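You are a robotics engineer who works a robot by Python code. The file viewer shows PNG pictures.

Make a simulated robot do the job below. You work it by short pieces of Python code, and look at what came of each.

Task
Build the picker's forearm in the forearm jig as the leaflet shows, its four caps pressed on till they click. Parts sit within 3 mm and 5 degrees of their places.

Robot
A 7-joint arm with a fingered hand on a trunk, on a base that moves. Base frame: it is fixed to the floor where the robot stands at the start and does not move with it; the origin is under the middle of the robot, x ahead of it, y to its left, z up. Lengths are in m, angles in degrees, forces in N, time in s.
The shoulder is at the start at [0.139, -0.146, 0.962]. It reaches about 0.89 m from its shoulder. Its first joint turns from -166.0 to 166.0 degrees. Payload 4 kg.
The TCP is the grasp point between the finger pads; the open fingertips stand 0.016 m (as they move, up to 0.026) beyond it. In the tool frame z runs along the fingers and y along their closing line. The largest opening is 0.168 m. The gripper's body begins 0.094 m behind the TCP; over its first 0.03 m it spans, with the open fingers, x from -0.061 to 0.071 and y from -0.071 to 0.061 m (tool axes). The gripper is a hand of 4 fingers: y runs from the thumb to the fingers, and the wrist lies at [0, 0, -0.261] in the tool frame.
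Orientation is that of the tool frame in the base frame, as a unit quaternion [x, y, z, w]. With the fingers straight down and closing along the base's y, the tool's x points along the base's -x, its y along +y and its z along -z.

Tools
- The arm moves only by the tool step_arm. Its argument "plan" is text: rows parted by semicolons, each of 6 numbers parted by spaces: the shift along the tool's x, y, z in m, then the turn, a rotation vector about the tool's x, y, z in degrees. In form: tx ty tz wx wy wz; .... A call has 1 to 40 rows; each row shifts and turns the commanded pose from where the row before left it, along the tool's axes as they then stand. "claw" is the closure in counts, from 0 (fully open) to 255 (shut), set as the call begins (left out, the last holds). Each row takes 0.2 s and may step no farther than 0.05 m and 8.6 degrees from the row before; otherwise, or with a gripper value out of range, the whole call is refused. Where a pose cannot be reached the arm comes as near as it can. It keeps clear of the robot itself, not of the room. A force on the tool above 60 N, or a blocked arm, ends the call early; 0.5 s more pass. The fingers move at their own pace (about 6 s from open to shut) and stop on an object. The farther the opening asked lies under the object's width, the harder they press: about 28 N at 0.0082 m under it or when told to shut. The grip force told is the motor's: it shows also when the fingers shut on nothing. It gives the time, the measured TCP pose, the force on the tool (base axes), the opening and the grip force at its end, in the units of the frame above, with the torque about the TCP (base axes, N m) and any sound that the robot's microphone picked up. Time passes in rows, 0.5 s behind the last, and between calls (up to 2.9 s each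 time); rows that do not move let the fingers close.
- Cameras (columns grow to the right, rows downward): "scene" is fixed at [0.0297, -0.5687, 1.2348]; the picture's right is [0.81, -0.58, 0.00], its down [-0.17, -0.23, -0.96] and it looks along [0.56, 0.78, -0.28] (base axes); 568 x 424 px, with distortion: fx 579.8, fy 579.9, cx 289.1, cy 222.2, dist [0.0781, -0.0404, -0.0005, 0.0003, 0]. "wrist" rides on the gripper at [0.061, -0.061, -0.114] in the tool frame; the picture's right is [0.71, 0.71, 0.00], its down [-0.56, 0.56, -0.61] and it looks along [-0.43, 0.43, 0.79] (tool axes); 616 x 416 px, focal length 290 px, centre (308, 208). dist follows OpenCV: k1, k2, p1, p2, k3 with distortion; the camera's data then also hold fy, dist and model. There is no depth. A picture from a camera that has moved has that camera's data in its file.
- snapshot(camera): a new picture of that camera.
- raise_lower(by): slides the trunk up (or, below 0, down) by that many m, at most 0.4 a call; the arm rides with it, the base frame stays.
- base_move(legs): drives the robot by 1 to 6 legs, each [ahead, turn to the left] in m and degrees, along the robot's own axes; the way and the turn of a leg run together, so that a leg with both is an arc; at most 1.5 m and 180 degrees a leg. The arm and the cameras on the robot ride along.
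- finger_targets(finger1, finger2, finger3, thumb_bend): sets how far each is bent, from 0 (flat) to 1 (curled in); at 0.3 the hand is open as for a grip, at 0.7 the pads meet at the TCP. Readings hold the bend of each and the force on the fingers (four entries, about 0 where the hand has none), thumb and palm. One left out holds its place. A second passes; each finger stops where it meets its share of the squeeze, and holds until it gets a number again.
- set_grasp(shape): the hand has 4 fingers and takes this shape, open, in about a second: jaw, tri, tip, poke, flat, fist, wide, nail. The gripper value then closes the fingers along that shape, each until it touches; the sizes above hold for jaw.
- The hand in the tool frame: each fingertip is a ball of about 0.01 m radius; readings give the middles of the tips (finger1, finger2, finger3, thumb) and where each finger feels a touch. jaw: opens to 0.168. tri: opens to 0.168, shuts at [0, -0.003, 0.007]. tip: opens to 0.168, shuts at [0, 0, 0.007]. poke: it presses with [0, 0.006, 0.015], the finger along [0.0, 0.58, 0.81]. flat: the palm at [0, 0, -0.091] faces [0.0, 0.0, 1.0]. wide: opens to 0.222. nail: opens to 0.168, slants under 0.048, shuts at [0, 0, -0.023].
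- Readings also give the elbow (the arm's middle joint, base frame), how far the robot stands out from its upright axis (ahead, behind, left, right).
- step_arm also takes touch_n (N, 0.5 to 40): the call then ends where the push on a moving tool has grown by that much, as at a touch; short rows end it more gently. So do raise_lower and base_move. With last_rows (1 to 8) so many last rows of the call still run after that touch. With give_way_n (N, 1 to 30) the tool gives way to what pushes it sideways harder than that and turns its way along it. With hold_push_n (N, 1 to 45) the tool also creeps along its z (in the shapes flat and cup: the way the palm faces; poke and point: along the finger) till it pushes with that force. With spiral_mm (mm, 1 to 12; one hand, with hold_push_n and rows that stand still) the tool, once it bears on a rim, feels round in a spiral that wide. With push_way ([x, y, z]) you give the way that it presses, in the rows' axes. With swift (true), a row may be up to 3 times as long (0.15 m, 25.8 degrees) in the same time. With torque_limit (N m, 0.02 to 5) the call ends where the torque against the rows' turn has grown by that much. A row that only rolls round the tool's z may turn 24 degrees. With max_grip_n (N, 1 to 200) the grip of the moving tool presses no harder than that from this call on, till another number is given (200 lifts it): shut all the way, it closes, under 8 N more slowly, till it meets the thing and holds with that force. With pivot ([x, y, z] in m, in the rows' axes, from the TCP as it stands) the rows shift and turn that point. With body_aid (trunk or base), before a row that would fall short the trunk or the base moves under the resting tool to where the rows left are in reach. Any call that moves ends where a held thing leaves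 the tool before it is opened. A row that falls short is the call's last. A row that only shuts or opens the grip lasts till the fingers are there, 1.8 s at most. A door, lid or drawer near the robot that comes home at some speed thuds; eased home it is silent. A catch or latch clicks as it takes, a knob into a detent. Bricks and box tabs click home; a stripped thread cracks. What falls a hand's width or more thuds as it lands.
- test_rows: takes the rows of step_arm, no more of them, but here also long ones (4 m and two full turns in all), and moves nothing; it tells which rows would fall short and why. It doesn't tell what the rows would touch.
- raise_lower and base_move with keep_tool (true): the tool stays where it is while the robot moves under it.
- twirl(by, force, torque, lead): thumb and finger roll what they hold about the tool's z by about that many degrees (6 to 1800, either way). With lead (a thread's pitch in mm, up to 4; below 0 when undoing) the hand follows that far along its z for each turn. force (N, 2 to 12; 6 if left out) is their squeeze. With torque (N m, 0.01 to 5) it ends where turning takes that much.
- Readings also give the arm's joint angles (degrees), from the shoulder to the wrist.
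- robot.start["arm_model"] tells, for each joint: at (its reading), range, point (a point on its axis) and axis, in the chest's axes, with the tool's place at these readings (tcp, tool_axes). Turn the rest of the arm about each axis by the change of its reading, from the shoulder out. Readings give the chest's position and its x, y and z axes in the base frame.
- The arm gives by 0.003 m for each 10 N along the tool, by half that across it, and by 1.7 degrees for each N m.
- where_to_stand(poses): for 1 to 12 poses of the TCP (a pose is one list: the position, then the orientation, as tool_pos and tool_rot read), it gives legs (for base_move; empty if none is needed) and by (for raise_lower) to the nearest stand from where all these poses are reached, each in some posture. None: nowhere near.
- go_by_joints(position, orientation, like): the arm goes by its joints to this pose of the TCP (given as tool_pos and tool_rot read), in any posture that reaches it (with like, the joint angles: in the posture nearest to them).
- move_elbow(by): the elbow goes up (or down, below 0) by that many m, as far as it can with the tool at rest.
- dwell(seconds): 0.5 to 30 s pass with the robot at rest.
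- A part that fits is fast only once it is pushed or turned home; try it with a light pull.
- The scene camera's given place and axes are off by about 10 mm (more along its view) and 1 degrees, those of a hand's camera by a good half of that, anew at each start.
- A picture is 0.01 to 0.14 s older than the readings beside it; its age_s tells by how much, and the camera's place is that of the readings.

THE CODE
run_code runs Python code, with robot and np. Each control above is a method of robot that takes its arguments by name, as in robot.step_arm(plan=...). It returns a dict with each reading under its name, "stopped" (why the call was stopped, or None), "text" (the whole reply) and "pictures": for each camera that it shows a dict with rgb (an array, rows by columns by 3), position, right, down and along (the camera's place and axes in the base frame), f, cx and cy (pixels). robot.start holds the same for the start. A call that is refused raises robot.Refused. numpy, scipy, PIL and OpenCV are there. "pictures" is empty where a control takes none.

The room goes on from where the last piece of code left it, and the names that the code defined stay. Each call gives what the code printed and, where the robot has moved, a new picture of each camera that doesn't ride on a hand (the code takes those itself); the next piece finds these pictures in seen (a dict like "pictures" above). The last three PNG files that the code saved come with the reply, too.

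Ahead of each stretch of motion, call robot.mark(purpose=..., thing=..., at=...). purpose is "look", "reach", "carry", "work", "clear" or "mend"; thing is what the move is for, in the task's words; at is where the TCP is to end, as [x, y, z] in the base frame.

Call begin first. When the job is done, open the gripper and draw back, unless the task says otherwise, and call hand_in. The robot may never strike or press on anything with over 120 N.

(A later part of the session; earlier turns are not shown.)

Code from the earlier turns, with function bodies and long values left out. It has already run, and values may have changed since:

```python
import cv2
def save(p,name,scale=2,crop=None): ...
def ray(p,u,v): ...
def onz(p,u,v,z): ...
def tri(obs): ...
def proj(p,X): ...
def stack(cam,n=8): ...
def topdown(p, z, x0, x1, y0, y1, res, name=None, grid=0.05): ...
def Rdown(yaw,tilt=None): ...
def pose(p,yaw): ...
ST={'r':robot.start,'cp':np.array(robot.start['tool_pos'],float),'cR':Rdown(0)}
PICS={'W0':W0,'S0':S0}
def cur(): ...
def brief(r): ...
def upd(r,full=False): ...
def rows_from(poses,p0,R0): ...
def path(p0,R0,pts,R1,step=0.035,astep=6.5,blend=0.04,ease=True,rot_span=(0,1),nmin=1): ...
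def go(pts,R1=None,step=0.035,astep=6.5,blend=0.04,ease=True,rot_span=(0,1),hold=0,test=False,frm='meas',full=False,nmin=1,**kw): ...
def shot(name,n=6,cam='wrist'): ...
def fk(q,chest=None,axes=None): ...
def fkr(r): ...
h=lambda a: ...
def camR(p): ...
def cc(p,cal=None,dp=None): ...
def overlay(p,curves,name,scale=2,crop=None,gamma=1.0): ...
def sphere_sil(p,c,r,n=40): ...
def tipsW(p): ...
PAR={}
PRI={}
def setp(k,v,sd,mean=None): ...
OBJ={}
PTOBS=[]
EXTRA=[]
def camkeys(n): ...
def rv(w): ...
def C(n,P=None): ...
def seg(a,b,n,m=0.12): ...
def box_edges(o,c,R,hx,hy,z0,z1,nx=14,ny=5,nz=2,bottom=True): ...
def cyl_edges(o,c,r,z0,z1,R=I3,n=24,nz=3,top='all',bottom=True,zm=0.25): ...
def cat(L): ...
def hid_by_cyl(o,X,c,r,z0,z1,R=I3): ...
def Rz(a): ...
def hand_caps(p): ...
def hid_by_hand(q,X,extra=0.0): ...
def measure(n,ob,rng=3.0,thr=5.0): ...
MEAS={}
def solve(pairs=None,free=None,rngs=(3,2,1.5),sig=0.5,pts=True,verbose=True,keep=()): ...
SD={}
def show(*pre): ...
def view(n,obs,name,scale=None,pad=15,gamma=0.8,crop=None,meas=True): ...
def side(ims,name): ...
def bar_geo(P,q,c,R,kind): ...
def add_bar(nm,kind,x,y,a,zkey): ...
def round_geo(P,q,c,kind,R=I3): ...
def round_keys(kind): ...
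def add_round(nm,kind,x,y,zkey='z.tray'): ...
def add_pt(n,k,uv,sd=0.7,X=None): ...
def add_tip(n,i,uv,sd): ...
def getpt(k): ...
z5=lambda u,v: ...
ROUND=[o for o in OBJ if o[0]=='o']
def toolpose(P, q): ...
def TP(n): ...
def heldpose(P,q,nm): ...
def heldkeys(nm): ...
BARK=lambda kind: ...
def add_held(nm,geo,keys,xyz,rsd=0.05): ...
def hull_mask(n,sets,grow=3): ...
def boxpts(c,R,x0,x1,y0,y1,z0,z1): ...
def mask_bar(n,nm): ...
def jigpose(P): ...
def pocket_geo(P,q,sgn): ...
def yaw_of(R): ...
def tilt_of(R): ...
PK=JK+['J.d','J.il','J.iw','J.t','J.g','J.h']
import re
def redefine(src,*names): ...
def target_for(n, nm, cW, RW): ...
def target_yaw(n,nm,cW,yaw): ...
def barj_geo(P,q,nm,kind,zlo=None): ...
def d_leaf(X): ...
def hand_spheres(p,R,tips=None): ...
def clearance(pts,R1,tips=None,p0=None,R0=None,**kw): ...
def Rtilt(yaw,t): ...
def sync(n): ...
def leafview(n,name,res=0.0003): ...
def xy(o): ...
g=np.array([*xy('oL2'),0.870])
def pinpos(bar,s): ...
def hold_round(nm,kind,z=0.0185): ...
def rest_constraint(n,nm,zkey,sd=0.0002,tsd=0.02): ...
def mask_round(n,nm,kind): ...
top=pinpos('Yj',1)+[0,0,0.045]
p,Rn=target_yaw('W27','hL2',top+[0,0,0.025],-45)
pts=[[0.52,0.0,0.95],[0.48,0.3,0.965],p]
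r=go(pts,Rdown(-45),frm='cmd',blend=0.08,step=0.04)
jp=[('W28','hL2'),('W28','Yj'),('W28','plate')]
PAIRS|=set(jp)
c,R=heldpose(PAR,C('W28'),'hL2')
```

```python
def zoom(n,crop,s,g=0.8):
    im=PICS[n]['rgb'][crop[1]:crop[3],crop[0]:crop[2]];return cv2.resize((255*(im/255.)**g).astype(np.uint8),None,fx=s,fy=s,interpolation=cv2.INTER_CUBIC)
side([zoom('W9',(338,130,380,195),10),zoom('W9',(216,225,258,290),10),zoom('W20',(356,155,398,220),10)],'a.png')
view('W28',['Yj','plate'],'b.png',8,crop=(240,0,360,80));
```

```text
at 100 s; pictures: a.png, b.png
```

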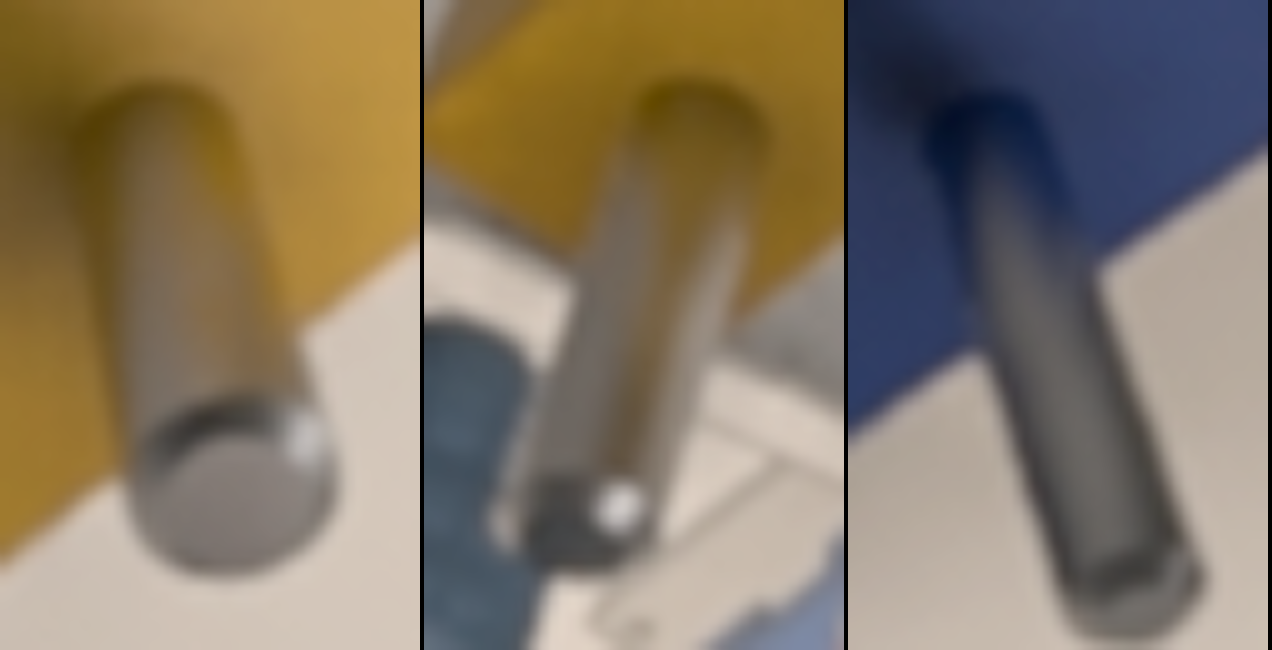

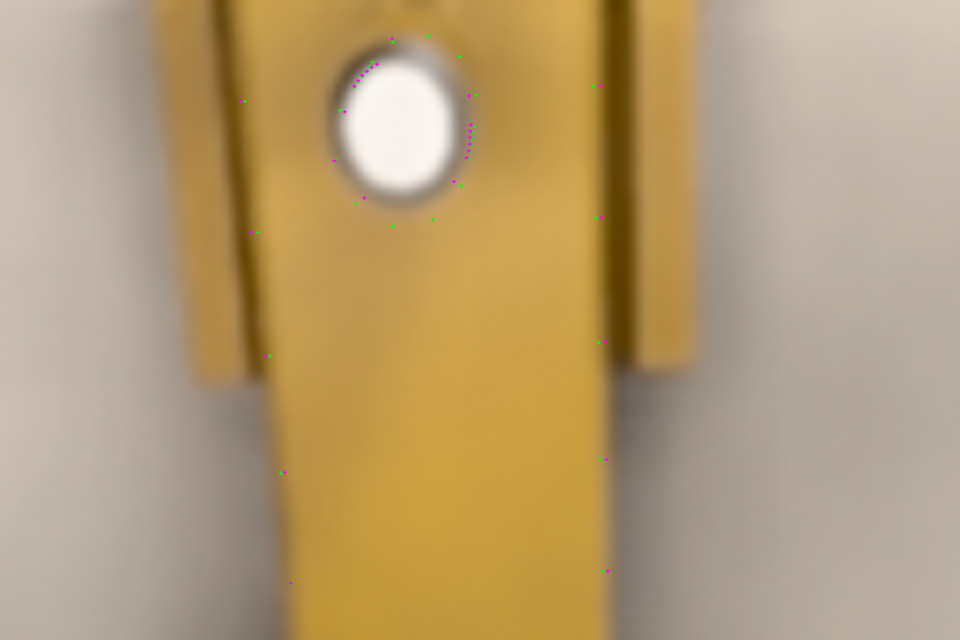

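```python
def bar_geo(P,q,c,R,kind):
    o=q['position'];L=[];hh=P['bar.h'];r_=P['pin.r'+kind];H=P['pin.h']
    X,T,V=box_edges(o,c,R,P['bar.l']/2,P['bar.w']/2,0,hh,ny=8)
    for s in(1,-1):
        pc=c+R@np.array([s*P['bar.p']/2,0,0])
        V&=~hid_by_cyl(o,X,pc,r_+0.0015,hh,H,R)
        d=R.T@(o-pc)-[0,0,H];ang=np.degrees(np.arctan2(np.hypot(d[0],d[1]),d[2]))
        a=cyl_edges(o,pc,r_,hh,H-0.001,R,n=12,nz=6,top='far',zm=0.15)
        b=cyl_edges(o,pc,P['pin.t'+kind],hh,H,R,n=20,nz=1,bottom=False);b[2][20:]=False
        if ang<14: a[2][:]=False
        if ang>14: b[2][:]=False
        L+=[a,b]
    return cat([(X,T,V)]+L)
setp('pin.h',0.045,0.001);setp('pin.tY',0.003,0.0005);setp('pin.tB',0.0018,0.0005)
for o in OBJ:
    ks=OBJ[o]['keys']
    for kd in 'YB':
        if 'pin.h'+kd in ks: ks.remove('pin.h'+kd);ks+=['pin.h','pin.t'+kd]
def hid_by_box(o,X,c,R,lo,hi):
    ol=R.T@(o-c);Xl=(X-c)@R;d=ol-Xl;d=np.where(np.abs(d)<1e-9,1e-9,d);t0=(np.array(lo)-Xl)/d;t1=(np.array(hi)-Xl)/d
    tn=np.minimum(t0,t1).max(1);tf=np.maximum(t0,t1).min(1);return (tn<tf)&(tf>0)
def pocket_with_bar(P,q,sgn,nm):
    X,T,V=pocket_geo(P,q,sgn);c=np.array([PAR[nm+'.x'],PAR[nm+'.y'],PAR['J.z']]);R=Rz(PAR[nm+'.a']);o=q['position']
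    V&=~hid_by_box(o,X,c,R,[-0.0565,-0.0135,-0.001],[0.0565,0.0135,0.015])
    for s in(1,-1): V&=~hid_by_cyl(o,X,c+R@[s*0.04,0,0],0.0055,0.014,0.046)
    return X,T,V
OBJ['qY']={'fn':lambda P,q:pocket_with_bar(P,q,1,'Yj'),'keys':PK};OBJ['qB']={'fn':lambda P,q:pocket_with_bar(P,q,-1,'Bj'),'keys':PK}
POSE_SD=(0.0006,0.0015)
for k in PAR:
    if re.match(r'W\w+\.d\d',k): PRI[k]=(0,POSE_SD[0] if int(k[-1])<3 else POSE_SD[1])
PTOBS[:]=[(n,fn,ks,uv,sd*2) for n,fn,ks,uv,sd in PTOBS if not ks or ks[0].startswith(('screw','leafc'))]
PAIRS|={('W28','qY'),('W13','qY'),('W15','qY'),('W23','qB')};PAIRS-={('W9','pY')}
solve(rngs=(3,2,1.5));show('hL2','W28','Yj','w','pin','bar','J.','z.')
c,R=heldpose(PAR,C('W28'),'hL2');print(c-pinpos('Yj',1)-[0,0,PAR['pin.h']],tilt_of(R))
D=np.array([[PAR['%s.d%d'%(n,i)] for i in range(6)] for n in PICS if n+'.d0' in SD]);print(D.std(0))
view('W28',['hL2','Yj','plate','qY'],'a.png',5,crop=(190,0,430,240));
for n,o in sorted(PAIRS):
    idx,E,N=MEAS[n,o]
    if len(idx)>3:
        q=C(n);e=((proj(q,OBJ[o]['fn'](PAR,q)[0][idx])-E)*N).sum(1)
        if np.median(abs(e))>0.35: print(n,o,len(idx),np.median(abs(e)).round(2))
```

```text
n 5126 median |r| px 0.2
hL2.x=0.0012(0.4)  hL2.rx=-0.0027(13.6)  hL2.y=0.0012(0.5)  hL2.ry=-0.0103(8.9)  hL2.z=0.0180(0.7)  hL2.rz=-0.0000(0.1)
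W28.d0=0.0005(0.4)  W28.d1=0.0006(0.4)  W28.d2=0.0006(0.3)  W28.d3=-0.0010(1.2)  W28.d4=-0.0011(1.4)  W28.d5=0.0026(0.9)
Yj.x=0.4242(0.5)  Yj.y=0.5622(0.5)  Yj.a=0.0283(1.7)
w0=0.0056(0.4)  w1=-0.0041(0.5)  w2=-0.0027(0.6)  w3=-0.0076(0.8)  w4=0.0012(0.9)  w5=0.0028(0.8)
pin.rY=0.0038(0.0)  pin.rB=0.0027(0.0)  pin.hY=0.0442(0.1)  pin.hB=0.0445(0.2)  pin.h=0.0453(0.1)  pin.tY=0.0030(0.0)  pin.tB=0.0018(0.5)
bar.l=0.1092(0.2)  bar.w=0.0230(0.1)  bar.h=0.0151(0.1)  bar.p=0.0801(0.1)
J.x=0.4282(0.4)  J.y=0.4326(0.4)  J.z=0.8604(0.7)  J.a=0.0279(0.9)  J.d=0.2599(0.3)  J.il=0.1115(0.2)  J.iw=0.0256(0.1)  J.t=0.0053(0.1)  J.g=0.0443(0.2)  J.h=0.0069(0.1)  J.hx=0.0794(0.1)  J.hy=0.1795(0.2)
z.tab=0.8495(0.7)  z.tray=0.8531(0.7)
[-0.0019  0.0015  0.0231] [-0.1116 -0.4134]
[0.0005 0.0005 0.0004 0.0005 0.0005 0.0007]
S14 plate 97 0.39
W0 oB1 42 0.38
W0 oS1 41 0.51
W1 Bb 107 0.38
W19 hB 87 0.41
W21 pB 21 0.36
at 100 s; pictures: a.png
```

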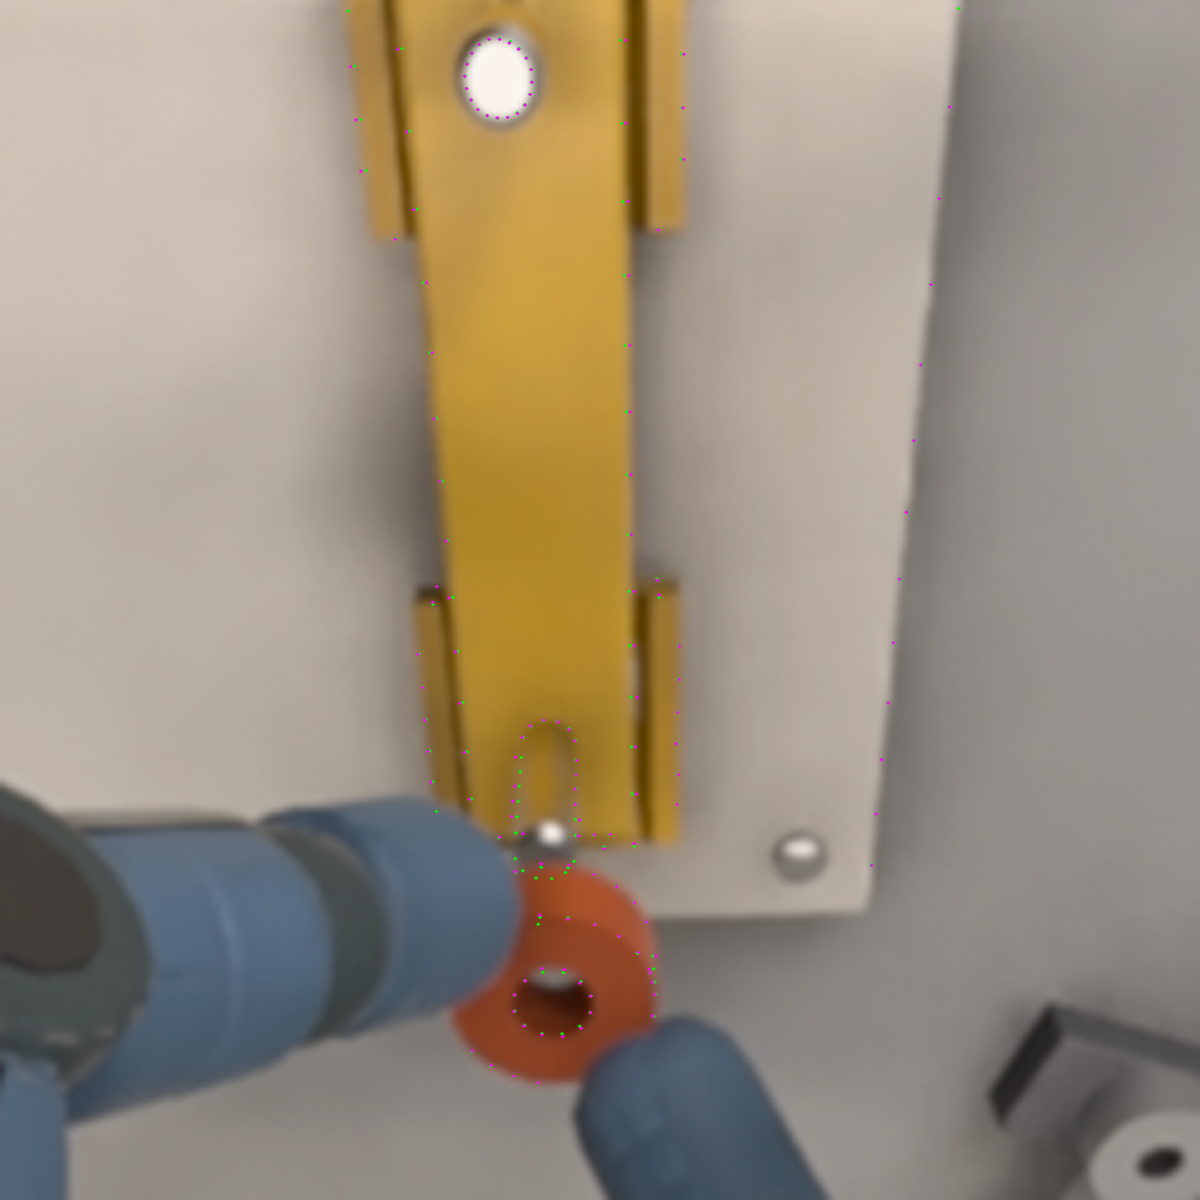

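```python
PRI['hL2.x']=(0.0,0.0005);PRI['hL2.y']=(0.0004,0.0003)
solve(rngs=(1.5,));show('w','hL2','Yj')
def pintop(bar,s): return pinpos(bar,s)+[0,0,PAR['pin.h']]
def offs(n,nm,bar,s):
    c,R=heldpose(PAR,C(n),nm);d=c-pintop(bar,s);print('offset mm',(d*1000).round(2),'tilt',tilt_of(R).round(1));return d
sync('W28');d=offs('W28','hL2','Yj',1)
p=ST['cp']-d
r=go([p+[0,0,0.012],p+[0,0,0.003]],Rdown(-45),frm='cmd',step=0.008,blend=0.004)
W29=shot('W29');mask_round('W29','hL2','L')
jp=[('W29',o) for o in('hL2','Yj','plate','qY')];PAIRS|=set(jp);solve(jp,free=lambda k:k.startswith('W29'),pts=False);solve(rngs=(1.5,));show('W29')
d=offs('W29','hL2','Yj',1)
view('W29',['hL2','Yj','plate','qY'],'a.png',5,crop=(190,0,430,240))
S29=shot('S29',16,cam='scene');S29['w']='W29';view('S29',['hL2','Yj'],'b.png',16,crop=(115,195,165,245),meas=False);
```

```text
n 5119 median |r| px 0.2
w0=0.0050(0.3)  w1=-0.0041(0.4)  w2=-0.0028(0.6)  w3=-0.0074(0.8)  w4=0.0013(0.9)  w5=0.0033(0.8)
hL2.x=0.0007(0.3)  hL2.rx=-0.0081(13.1)  hL2.y=0.0007(0.3)  hL2.ry=-0.0126(8.9)  hL2.z=0.0180(0.7)  hL2.rz=-0.0000(0.1)
Yj.x=0.4245(0.4)  Yj.y=0.5617(0.4)  Yj.a=0.0275(1.7)
offset mm [-1.91  1.43 23.11] tilt [-0.4 -0.6]
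t 100.8 stop: None pos [0.4643, 0.5603, 0.9276] ypr [-44.92  -0.32  -0.13] F [-0.2, 0.0, 0.2] M [-0.04, 0.01, 0.01] gap 0.018 grip 6.0
    touch : [None, [0.001, 0.0111, 0.0075], None, [-0.0006, -0.0098, 0.0081]]
    joints allow a turn about the tool's z of : [190.0, -150.0]
n 129 median |r| px 0.2
n 5258 median |r| px 0.2
W29.d0=-0.0004(0.3)  W29.d1=0.0010(0.3)  W29.d2=-0.0006(0.3)  W29.d3=0.0006(1.1)  W29.d4=-0.0001(1.4)  W29.d5=-0.0003(1.0)
offset mm [ 0.09 -0.38  3.74] tilt [-0.3 -1. ]
at 101 s; pictures: scene, a.png, b.png
```

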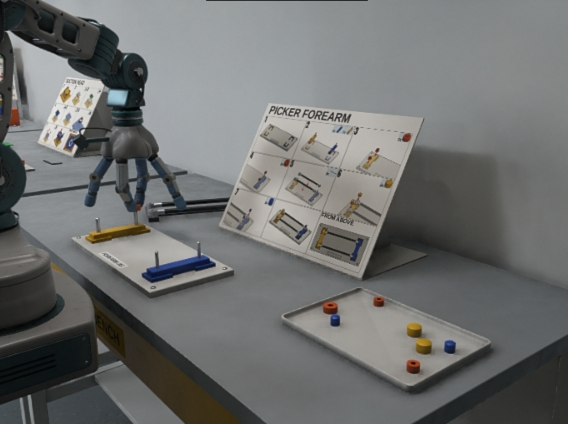

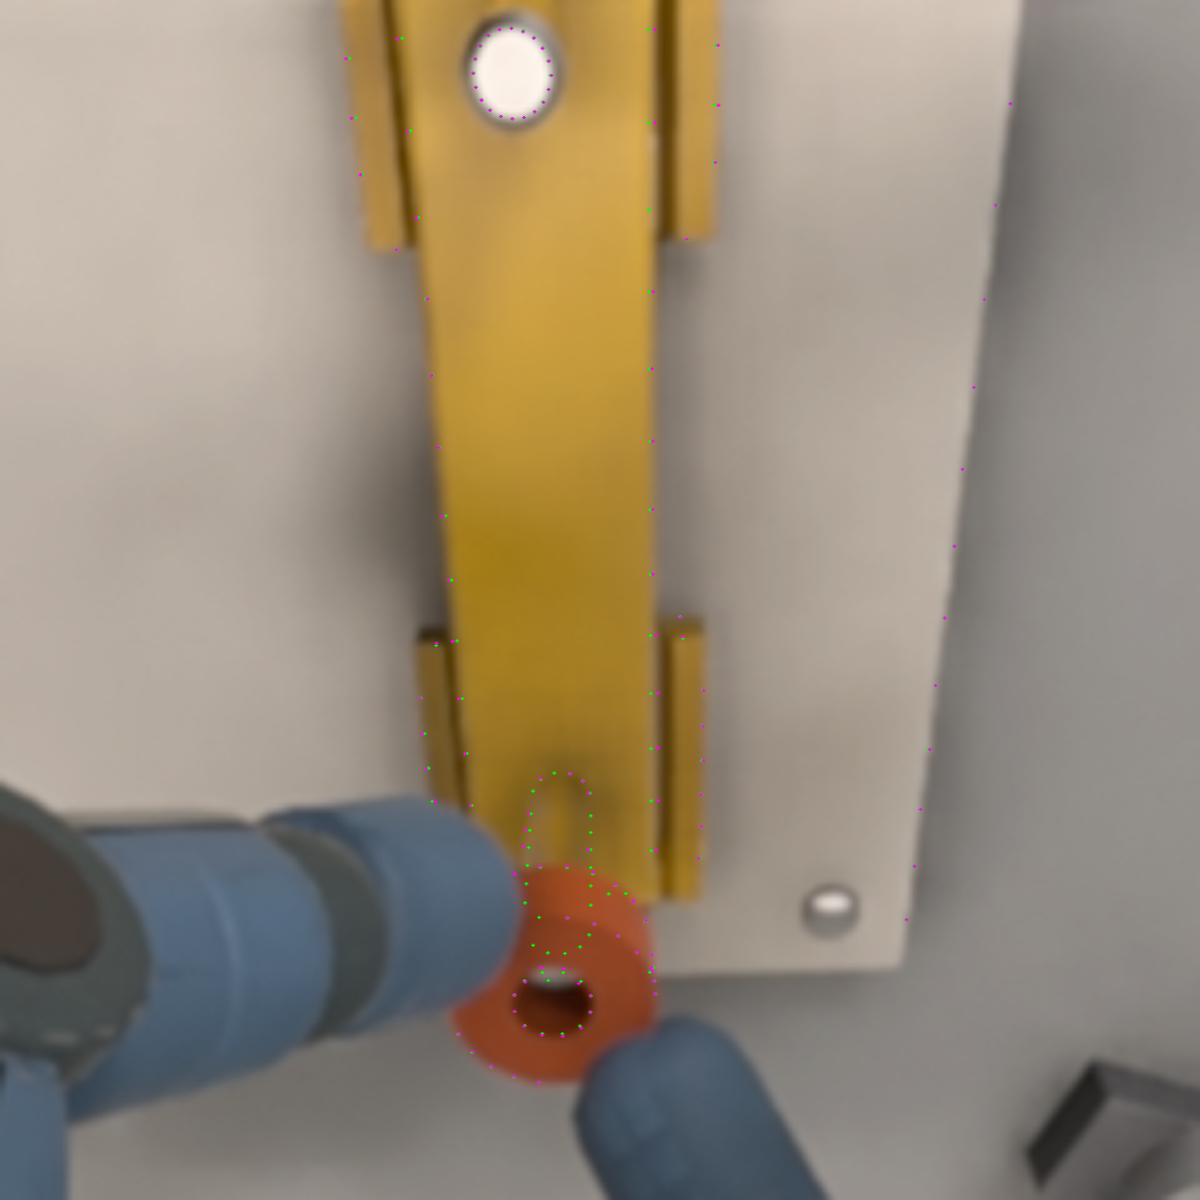

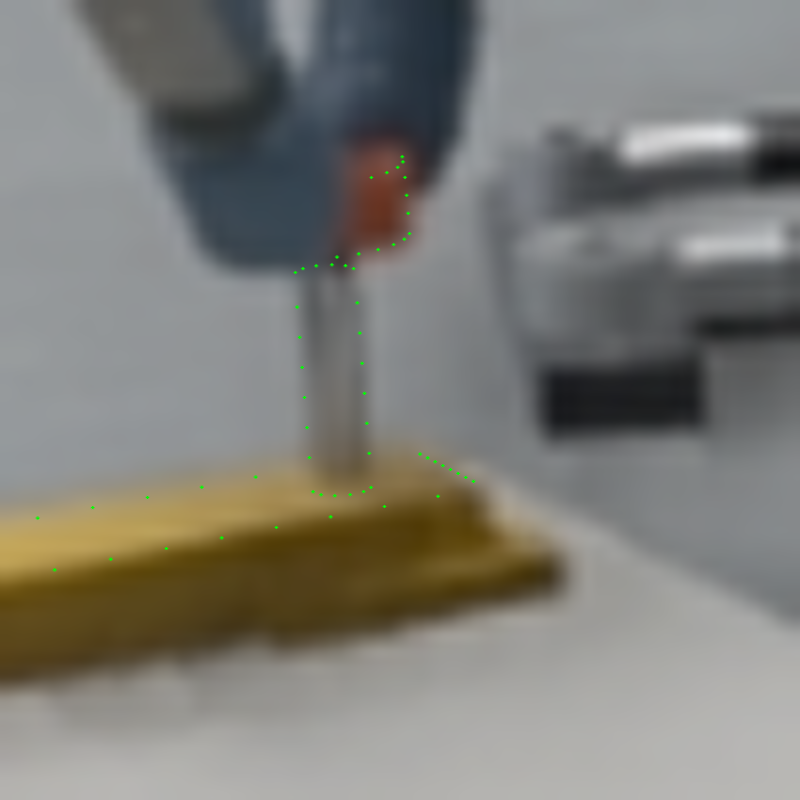

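```python
def steps(dlist,**kw):
    # rows given as base-frame shifts
    R=ST['cR'];rows=[' '.join('%.5f'%x for x in R.inv().apply(d))+' 0 0 0' for d in dlist]
    r=robot.step_arm(plan='; '.join(rows),**kw);upd(r);p=ST['cp']+np.sum(dlist,0)
    if r['stopped'] or 'hold_push_n' in kw: p[2]=r['tool_pos'][2]
    ST['cp']=p;return r
dz=lambda *a:[np.array([0,0,x/1000]) for x in a]
sync('W29');z0=ST['cp'][2]-d[2]
r=steps([np.array([-d[0],-d[1],-0.001])]+dz(-1.5,-1.5,-1.5,-1.5,-2,-3,-4,-4,-4,-4,-3,-2),touch_n=2)
print('depth on pin mm',(z0-r['tool_pos'][2])*1000)
W30=shot('W30');view('W30',['hL2','Yj'],'a.png',5,crop=(190,0,430,240));
```

```text
t 104.3 stop: stopped in row 13: the force on the tool changed by as much as was asked; the commanded pose now lies on the row's line, as far along as the tool got pos [0.4652, 0.5611, 0.8957] ypr [-44.92  -0.32  -0.13] F [-0.4, 0.5, 1.6] M [-0.02, 0.0, -0.01] gap 0.018 grip 5.8
    touch : [None, [0.001, 0.0111, 0.007], None, [-0.0005, -0.0107, 0.0092]]
    joints allow a turn about the tool's z of : [190.0, -150.0]
    stopped in row 13 : the force on the tool changed by as much as was asked; the commanded pose now lies on the row's line, as far along as the tool got
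depth on pin mm 28.3282958845974
at 104 s; pictures: scene, a.png
```

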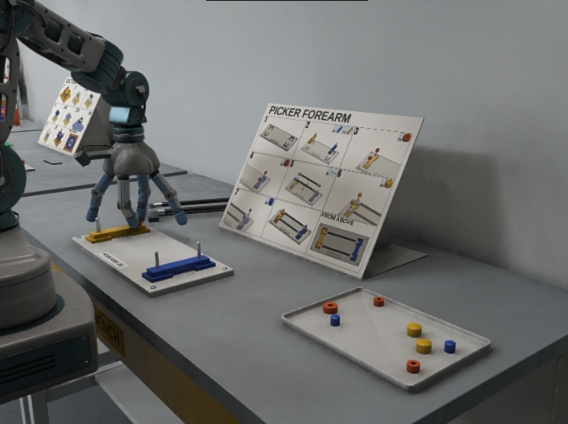

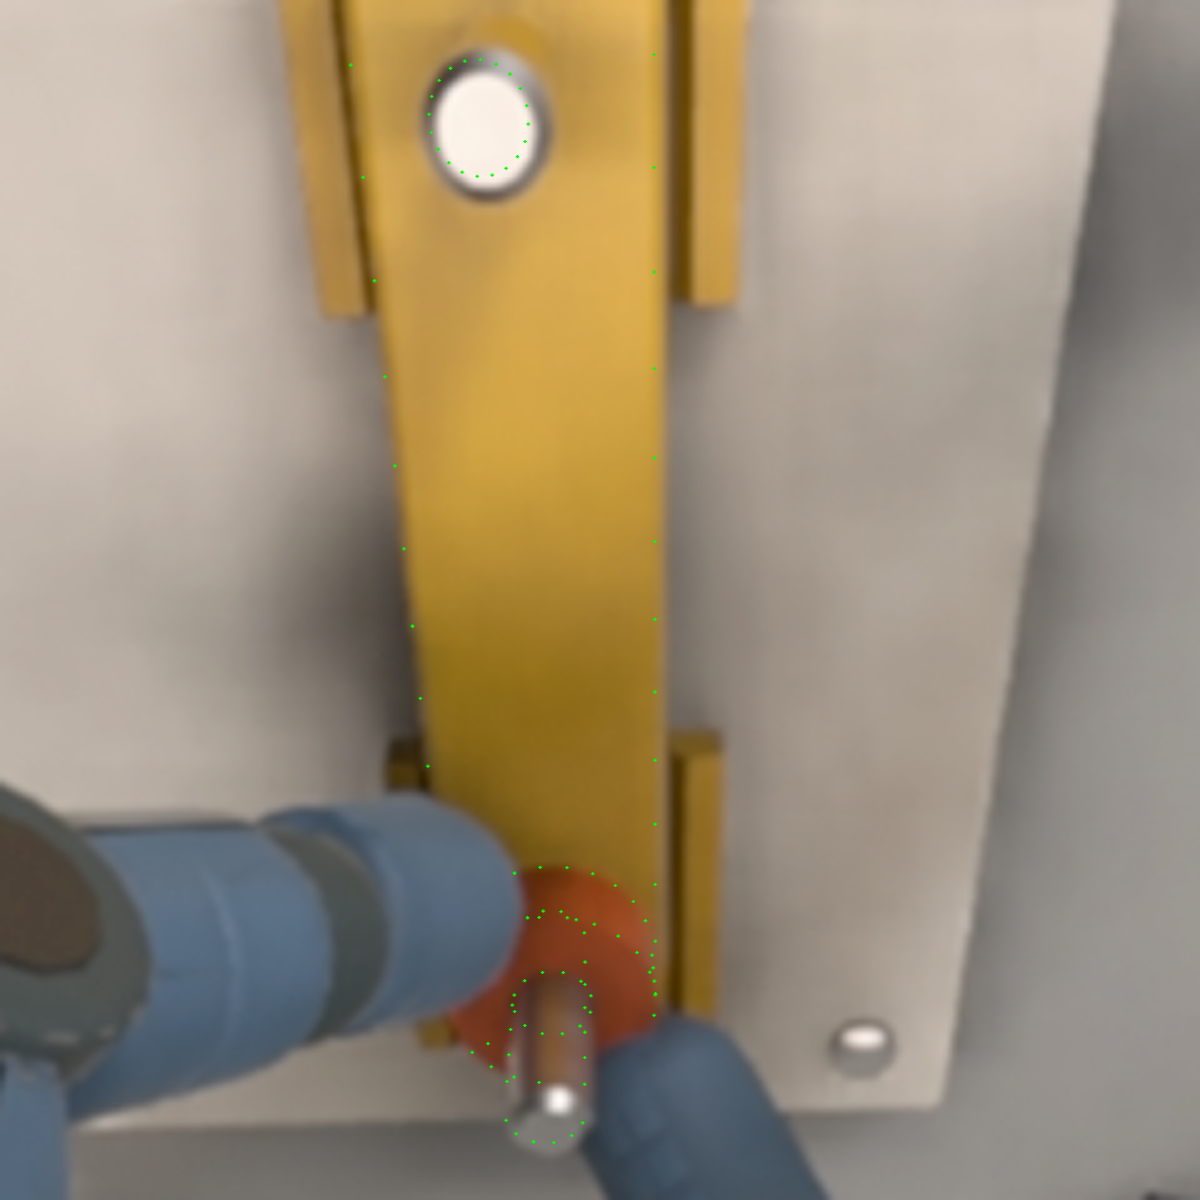

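```python
q=C('W24')
E1=[onz(q,*h(uv),0.859) for uv in[(250,163),(900,122)]];E2=[onz(q,*h(uv),0.859) for uv in[(972,200),(882,490)]];E3=[onz(q,*h(uv),0.859) for uv in[(400,540),(820,521)]];E4=[onz(q,*h(uv),0.859) for uv in[(200,215),(345,510)]]
print(E1,E2,E3,E4)
RIM=[(a[:2],b[:2]) for a,b in(E1,E2,E3,E4)]
add_round('oB2b','B',*(xy('oB2')+[-0.005,-0.003]));solve([('S29','oB2b')],free=lambda k:k.startswith('oB2b'),pts=False);show('oB2')
INTRAY=['oL1','oS1','oS2','oY1','oY2','oB1','oB2b']
def tray_room(o,yaw,gap):
    c=xy(o);R=Rdown(yaw);out=[]
    for nm,dirs,rs in(('pinch',[[0,1,0],[0,-1,0]],np.linspace(0.012,gap/2+0.0095,4)),('idle',[[1,0,0],[-1,0,0]],np.linspace(0.094,0.118,5))):
        P=np.array([c+R.apply(d)[:2]*r_ for d in dirs for r_ in rs]);best=(1,'')
        for k in INTRAY:
            if k!=o: best=min(best,(np.linalg.norm(P-xy(k),axis=1).min()-0.0105-PAR['k.r'+OBJ[k]['kind']],k))
        for a,b in RIM:
            u=(b-a)/np.linalg.norm(b-a);s=np.clip((P-a)@u,-0.035,np.linalg.norm(b-a)+0.035);best=min(best,(np.linalg.norm(P-a-s[:,None]*u,axis=1).min()-0.013,'rim'))
        out.append((round(best[0]*1000),best[1]))
    tips=[[0.124,0,-0.013],[0,0.03,0.007],[-0.124,0,-0.013],[0,-0.03,0.007]]
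    S,Rr,N=hand_spheres(np.array([*c,0.871]),R,tips);out.append(round((d_leaf(S)-Rr).min()*1000))
    return out
for yw in range(-135,1,15): print(yw,tray_room('oL1',yw,0.035))
```

```text
[array([ 0.478 , -0.1591,  0.859 ]), array([0.468 , 0.0296, 0.859 ])] [array([0.49  , 0.0585, 0.859 ]), array([0.6167, 0.0662, 0.859 ])] [array([ 0.648 , -0.1549,  0.859 ]), array([0.6368, 0.043 , 0.859 ])] [array([ 0.4932, -0.1806,  0.859 ]), array([ 0.6269, -0.1749,  0.859 ])]
n 30 median |r| px 0.108
oB2.x=0.5971(0.4)  oB2.y=-0.1463(0.4)  oB2b.x=0.5915(0.3)  oB2b.y=-0.1475(0.3)
-135 [(-6, 'rim'), (-12, 'rim'), 40]
-120 [(-1, 'rim'), (1, 'rim'), 60]
-105 [(5, 'rim'), (29, 'rim'), 86]
-90 [(12, 'rim'), (24, 'oY1'), 100]
-75 [(8, 'rim'), (-3, 'oY1'), 93]
-60 [(2, 'rim'), (6, 'oY1'), 91]
-45 [(-4, 'rim'), (0, 'rim'), 96]
-30 [(-9, 'rim'), (-11, 'rim'), 105]
-15 [(-12, 'rim'), (-11, 'rim'), 93]
0 [(-13, 'rim'), (-10, 'rim'), 62]
at 104 s; pictures: none, as the robot has not moved
```

```python
NP=[30]
def wshot(n=6):
    NP[0]+=1;nm='W%d'%NP[0];shot(nm,n);return nm
def locate(n,obs,rngs=(4,2,1.5),add=True,also=()):
    jp=[(n,o) for o in obs]
    solve(jp,free=lambda k:k.startswith((n+'.',)+tuple(also)),pts=False,rngs=rngs)
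    if add: PAIRS.update(jp)
    print(n,{o:len(MEAS[n,o][0]) for o in obs},'d mm',np.round([PAR['%s.d%d'%(n,i)]*1000 for i in range(3)],1))
def go2(pre,pts,R1,hold0=0,**kw):
    # 'pre' rows (straight, base-frame shifts) then a flowing path, all in one call
    pk={k:kw.pop(k) for k in list(kw) if k in('step','astep','blend','rot_span')};test=kw.pop('test',False)
    p0,R0=ST['cp'],ST['cR'];P=[];p=p0.copy()
    for d in pre: p=p+d;P.append((p,R0))
    pts=np.atleast_2d(np.array(pts,float));P+=path(p,R0,pts,R1,**pk)
    rows=['0 0 0 0 0 0']*hold0+rows_from(P,p0,R0)
    t=robot.test_rows(plan='; '.join(rows))['text']
    if test or 'every row' not in t: print(len(rows),t);assert test;return
    r=robot.step_arm(plan='; '.join(rows),**kw);ST['cp']=pts[-1].copy();ST['cR']=R1;upd(r)
    if r['stopped']: ST['cp'],ST['cR']=cur()
    return r
robot.mark(purpose='clear',thing='wide red spacer',at=list(ST['cp']+[0,0,0.04]))
r=steps(dz(0,0,0,3,8,13,16),claw=203)
robot.mark(purpose='reach',thing='wide red spacer',at=[*xy('oL1'),0.872])
r=go2([],[ST['cp']+[0.005,-0.03,0.02],[0.5,0.28,0.96],[*xy('oL1'),0.93],[*xy('oL1'),0.895]],Rdown(-90),blend=0.05,step=0.04,rot_span=(0.08,0.9));print(r['joint angles'],r['fingertips'])
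n=wshot();locate(n,['oL1','oB1','oS1','oY1']);sync(n);print(ST['cp'],xy('oL1'))
view(n,['oL1','oB1','oS1','oY1'],'a.png',2,crop=(0,0,616,416));
```

```text
t 106.9 stop: None pos [0.4645, 0.5618, 0.9347] ypr [-44.92  -0.32  -0.13] F [-0.7, 0.2, -0.5] M [-0.02, 0.0, -0.01] gap 0.0361 grip 0.0
    joints allow a turn about the tool's z of : [190.0, -160.0]
t 110.7 stop: None pos [0.5494, 0.0347, 0.8954] ypr [-89.68   0.     0.16] F [-0.2, -0.7, -0.3] M [0.0, -0.03, 0.0] gap 0.0361 grip 0.0
    joints allow a turn about the tool's z of : [220.0, -120.0]
[-26.8, 80.2, 24.3, 95.2, -0.2, 60.6, -52.3] [[0.124, -0.0001, -0.0128], [-0.0001, 0.0271, 0.0072], [-0.1236, -0.0005, -0.0123], [0.0003, -0.0275, 0.0064]]
n 85 median |r| px 0.115
W31 {'oL1': 45, 'oB1': 0, 'oS1': 0, 'oY1': 40} d mm [-0.3  0.3  0.4]
[0.5486 0.0344 0.8945] [0.546 0.035]
at 111 s; pictures: scene, a.png
```

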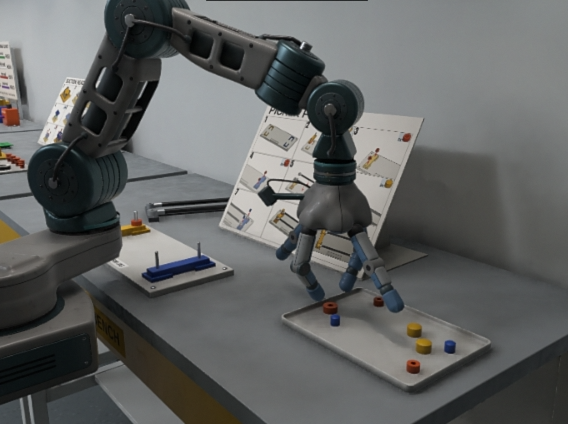

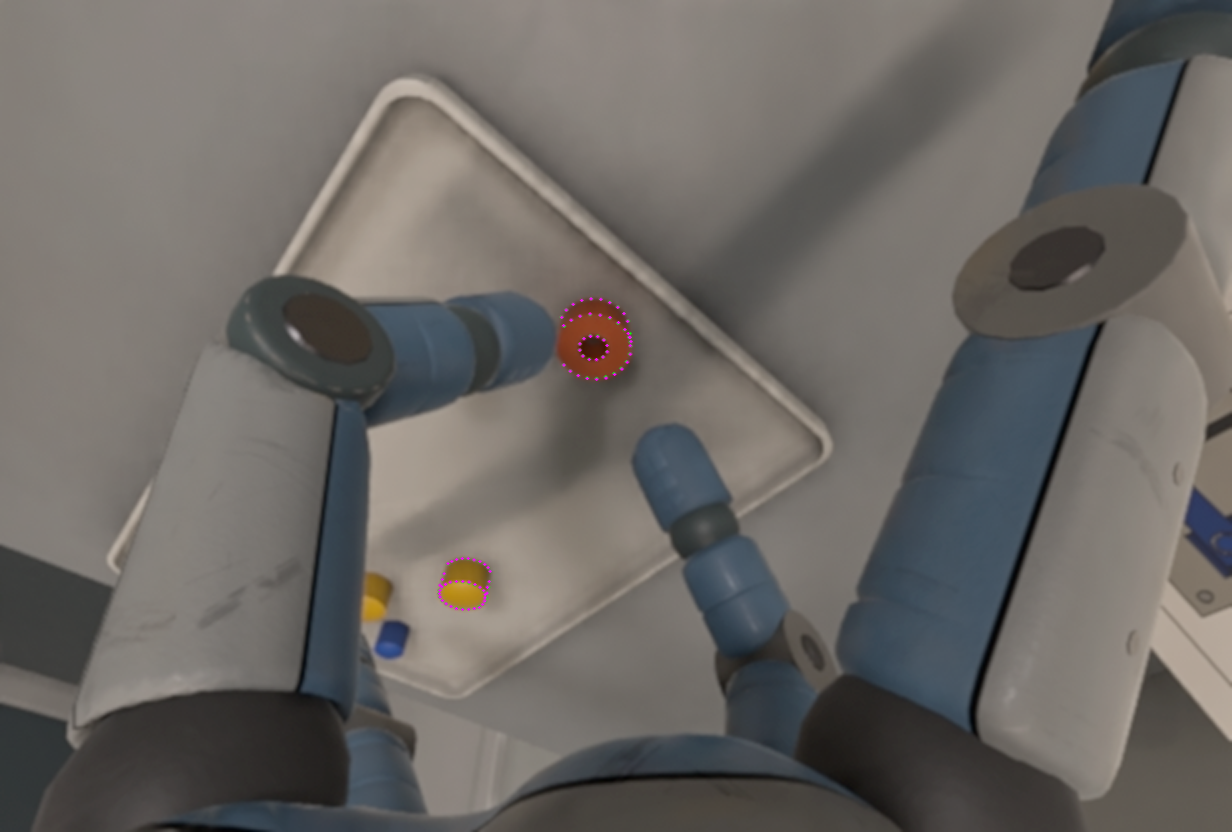

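```python
def pick(o,yaw,others,grip=6):
    kind=OBJ[o]['kind'];g=np.array([*xy(o),0.8702])
    r=go([g+[0,0,0.014],g],Rdown(yaw),frm='cmd',step=0.004,blend=0.004,touch_n=2)
    assert r['tool_pos'][2]<0.8735
    r=go(ST['cp'],frm='cmd',claw=255,max_grip_n=grip,hold=2);print(r['fingertips'],r['finger forces'])
    n=wshot();nm='h'+o[1:];hold_round(nm,kind,0.018);INTRAY.remove(o);mask_round(n,nm,kind)
    PRI[nm+'.x']=(0.0,0.001);PRI[nm+'.y']=(0.0003,0.0006)
    locate(n,others+[nm],also=(nm+'.',));rest_constraint(n,nm,'z.tray')
    solve([(n,k) for k in others+[nm]],free=lambda k:k.startswith((n+'.',nm+'.')),rngs=(1.5,));show(nm+'.');sync(n)
    return n,nm
n0,nm=pick('oL1',-90,['oY1','oB2b','oS1','oB1'])
robot.mark(purpose='carry',thing='wide red spacer',at=list(pinpos('Yj',-1)+[0,0,0.035]))
assert 0.015<ST['r']['finger_gap']<0.023
p=pintop('Yj',-1)+[0,0,0.025+0.018]
r=go2(dz(4,8,12),[ST['cp']+[0,0,0.075],[0.47,0.3,0.965],p],Rdown(-90),blend=0.05,step=0.04);print(r['joint angles'])
n=wshot();mask_round(n,nm,'L')
def ontop_mask(n,items,held=None):
    t=np.linspace(0,2*np.pi,30);sets=[]
    for c,r_,z0,z1 in items: sets.append(c+np.vstack([np.c_[r_*np.cos(t),r_*np.sin(t),0*t+z] for z in(z0,z1)]))
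    q=C(n);sets=[s for s in sets if ((s-q['position'])@q['along']).min()>0.02]
    old=PICS[n].get('mask');hull_mask(n,sets)
    if old is not None: PICS[n]['mask']|=old
ONPINS=[(pinpos('Yj',1),0.0115,0.015,0.025)]
ontop_mask(n,ONPINS)
locate(n,['Yj','plate','qY',nm]);solve(rngs=(1.5,));show(nm+'.','w','Yj');d=offs(n,nm,'Yj',-1);sync(n)
view(n0,[nm],'a.png',5,crop=(240,130,380,250));view(n,[nm,'Yj','plate','qY'],'b.png',4,crop=(160,30,460,280));
```

```text
t 113.1 stop: None pos [0.545, 0.0351, 0.8732] ypr [-90.     0.16  -0.32] F [-1.5, -0.4, 0.6] M [0.03, -0.02, 0.0] gap 0.0362 grip 0.0
    joints allow a turn about the tool's z of : [220.0, -120.0]
t 115.0 stop: None pos [0.5449, 0.0352, 0.8728] ypr [-90.16   0.41  -0.4 ] F [-0.4, -0.2, 0.3] M [-0.05, 0.02, 0.01] gap 0.0194 grip 6.0
    mean force : [0.25, -0.04, 0.64]
    touch : [None, [0.0012, 0.0091, 0.0068], None, [-0.001, -0.0133, 0.0088]]
    joints allow a turn about the tool's z of : [220.0, -120.0]
[[0.1091, -0.0002, -0.0008], [0.0001, 0.0158, 0.006], [-0.1081, -0.0002, 0.0003], [-0.0002, -0.0183, 0.0057]] [0.0, 4.3, 0.0, 0.0, 4.5, 0.0]
n 80 median |r| px 0.125
W32 {'oY1': 40, 'oB2b': 0, 'oS1': 0, 'oB1': 8, 'hL1': 32} d mm [ 0.3  0.4 -0.6]
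n 83 median |r| px 0.197
hL1.x=-0.0006(0.2)  hL1.rx=0.0201(16.6)  hL1.y=-0.0008(0.2)  hL1.ry=-0.0033(13.7)  hL1.z=0.0183(0.3)  hL1.rz=0.0000(0.1)
t 119.6 stop: None pos [0.3866, 0.561, 0.9518] ypr [-90.32   0.08   0.24] F [0.5, 0.4, -0.8] M [0.01, -0.02, -0.02] gap 0.0194 grip 5.8
    touch : [None, [0.0006, 0.0088, 0.0079], None, [-0.0015, -0.0117, 0.0079]]
    joints allow a turn about the tool's z of : [140.0, -210.0]
[-90.3, 66.1, -8.7, 125.0, -0.7, 63.8, 26.5]
n 167 median |r| px 0.309
W33 {'Yj': 55, 'plate': 51, 'qY': 29, 'hL1': 32} d mm [-0.6 -0.7 -0.1]
n 5576 median |r| px 0.201
hL1.x=-0.0006(0.3)  hL1.rx=0.0171(14.2)  hL1.y=-0.0008(0.3)  hL1.ry=0.0001(10.4)  hL1.z=0.0183(0.7)  hL1.rz=0.0000(0.1)
w0=0.0050(0.2)  w1=-0.0042(0.4)  w2=-0.0028(0.5)  w3=-0.0077(0.7)  w4=0.0016(0.8)  w5=0.0038(0.7)
Yj.x=0.4246(0.3)  Yj.y=0.5616(0.3)  Yj.a=0.0258(1.4)
offset mm [ 2.03 -0.15 25.64] tilt [0.9 0.2]
at 120 s; pictures: scene, a.png, b.png
```

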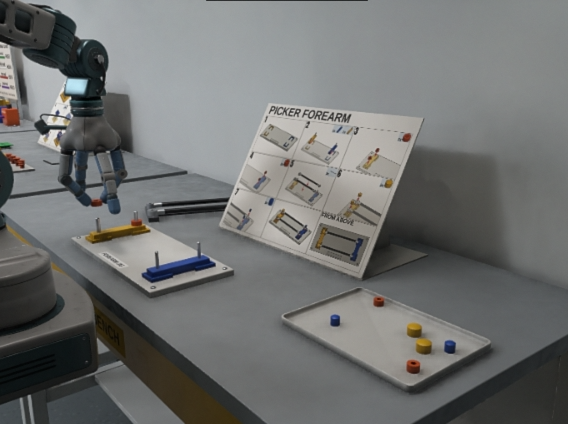

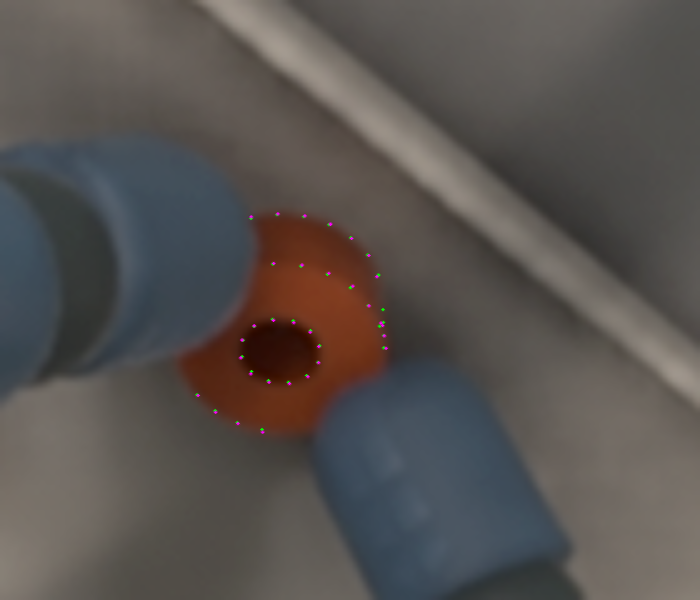

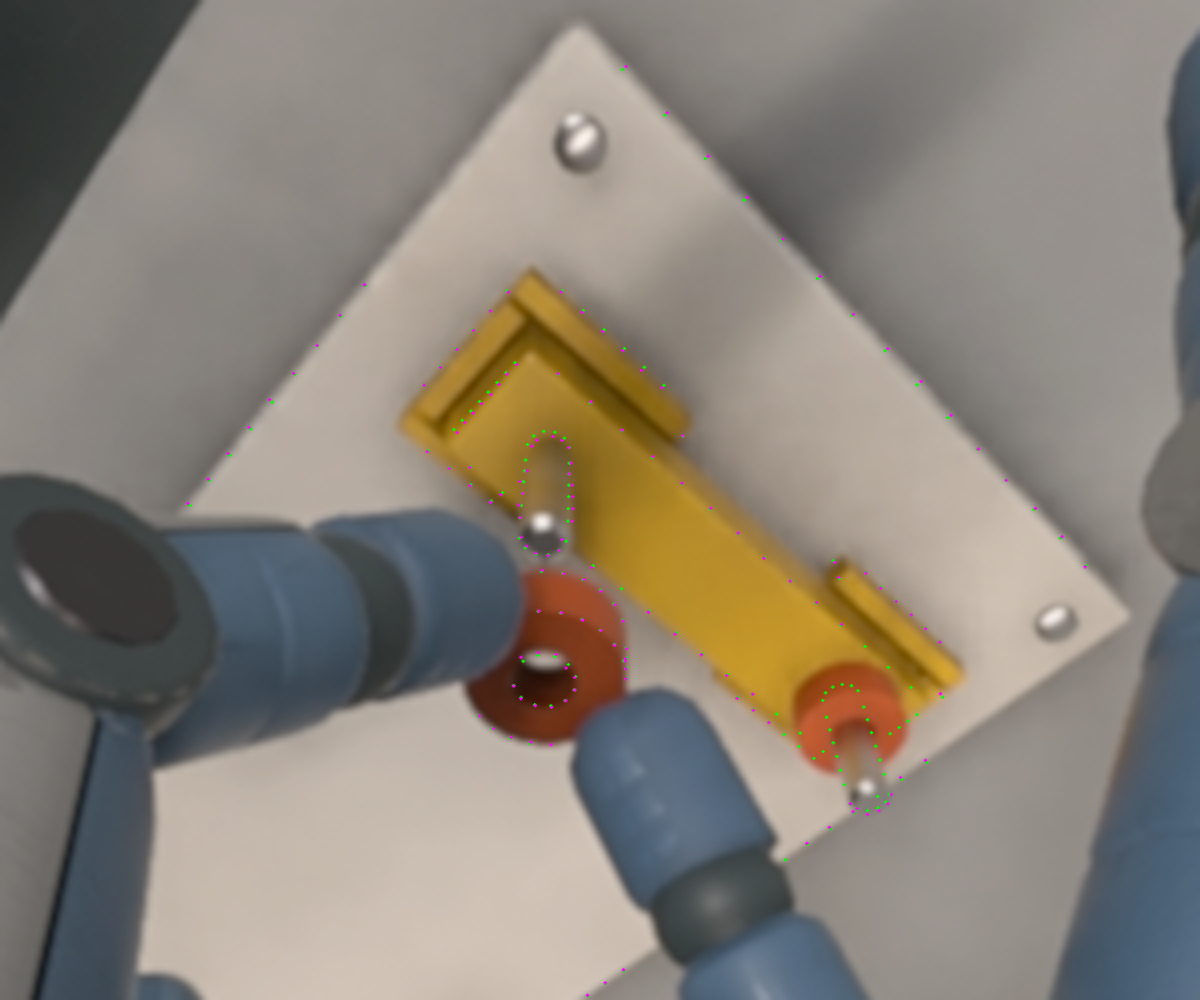

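```python
BAR={'Y':'Yj','B':'Bj'};NB=[1]
def renew(kind,sd=0.0007):
    old=BAR[kind];NB[0]+=1;nm='%sk%d'%(kind,NB[0])
    setp(nm+'.x',PAR[old+'.x'],sd);setp(nm+'.y',PAR[old+'.y'],sd);setp(nm+'.a',PAR[old+'.a'],sd/0.05)
    OBJ[nm]={'fn':lambda P,q:barj_geo(P,q,nm,kind),'keys':[k.replace(old+'.',nm+'.') for k in OBJ[old]['keys']]};BAR[kind]=nm;return nm
PAIRS.discard((n,'Yj'));b=renew('Y');locate(n,[b,'plate','qY',nm],also=(b+'.',),rngs=(2,1.5));show(b+'.');d=offs(n,nm,b,-1);sync(n)
p=ST['cp']-d
r=go([p+[0,0,0.012],p+[0,0,0.003]],Rdown(-90),frm='cmd',step=0.008,blend=0.004)
n1=n;n=wshot();mask_round(n,nm,'L');ontop_mask(n,ONPINS);locate(n,[b,'plate','qY',nm]);solve(rngs=(1.5,));d=offs(n,nm,b,-1);sync(n);show(b+'.')
side([view(k,[nm,b,'qY'],None,6,crop=(250,90,370,230)) for k in(n1,n)],'a.png')
S=shot('Sx',16,cam='scene');S['w']=n;view('Sx',[nm,b],'b.png',16,crop=(75,195,125,245),meas=False);
```

```text
n 168 median |r| px 0.247
W33 {'Yk2': 55, 'plate': 52, 'qY': 29, 'hL1': 32} d mm [-0.2 -0.3 -0. ]
Yk2.x=0.4254(0.2)  Yk2.y=0.5617(0.1)  Yk2.a=0.0235(3.1)
offset mm [ 1.52 -0.23 25.69] tilt [0.8 0.2]
t 120.9 stop: None pos [0.3854, 0.561, 0.93] ypr [-89.68  -0.16   0.  ] F [0.7, 0.5, 0.4] M [-0.03, 0.02, 0.04] gap 0.0194 grip 6.3
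    touch : [None, [0.0008, 0.0086, 0.0071], None, [-0.0013, -0.0127, 0.008]]
    joints allow a turn about the tool's z of : [140.0, -210.0]
n 140 median |r| px 0.227
W34 {'Yk2': 40, 'plate': 41, 'qY': 26, 'hL1': 33} d mm [ 0.1 -0.2 -1.1]
n 5730 median |r| px 0.2
offset mm [ 0.57 -0.02  3.66] tilt [1.2 0.1]
Yk2.x=0.4253(0.3)  Yk2.y=0.5617(0.3)  Yk2.a=0.0233(2.5)
at 121 s; pictures: scene, a.png, b.png
```

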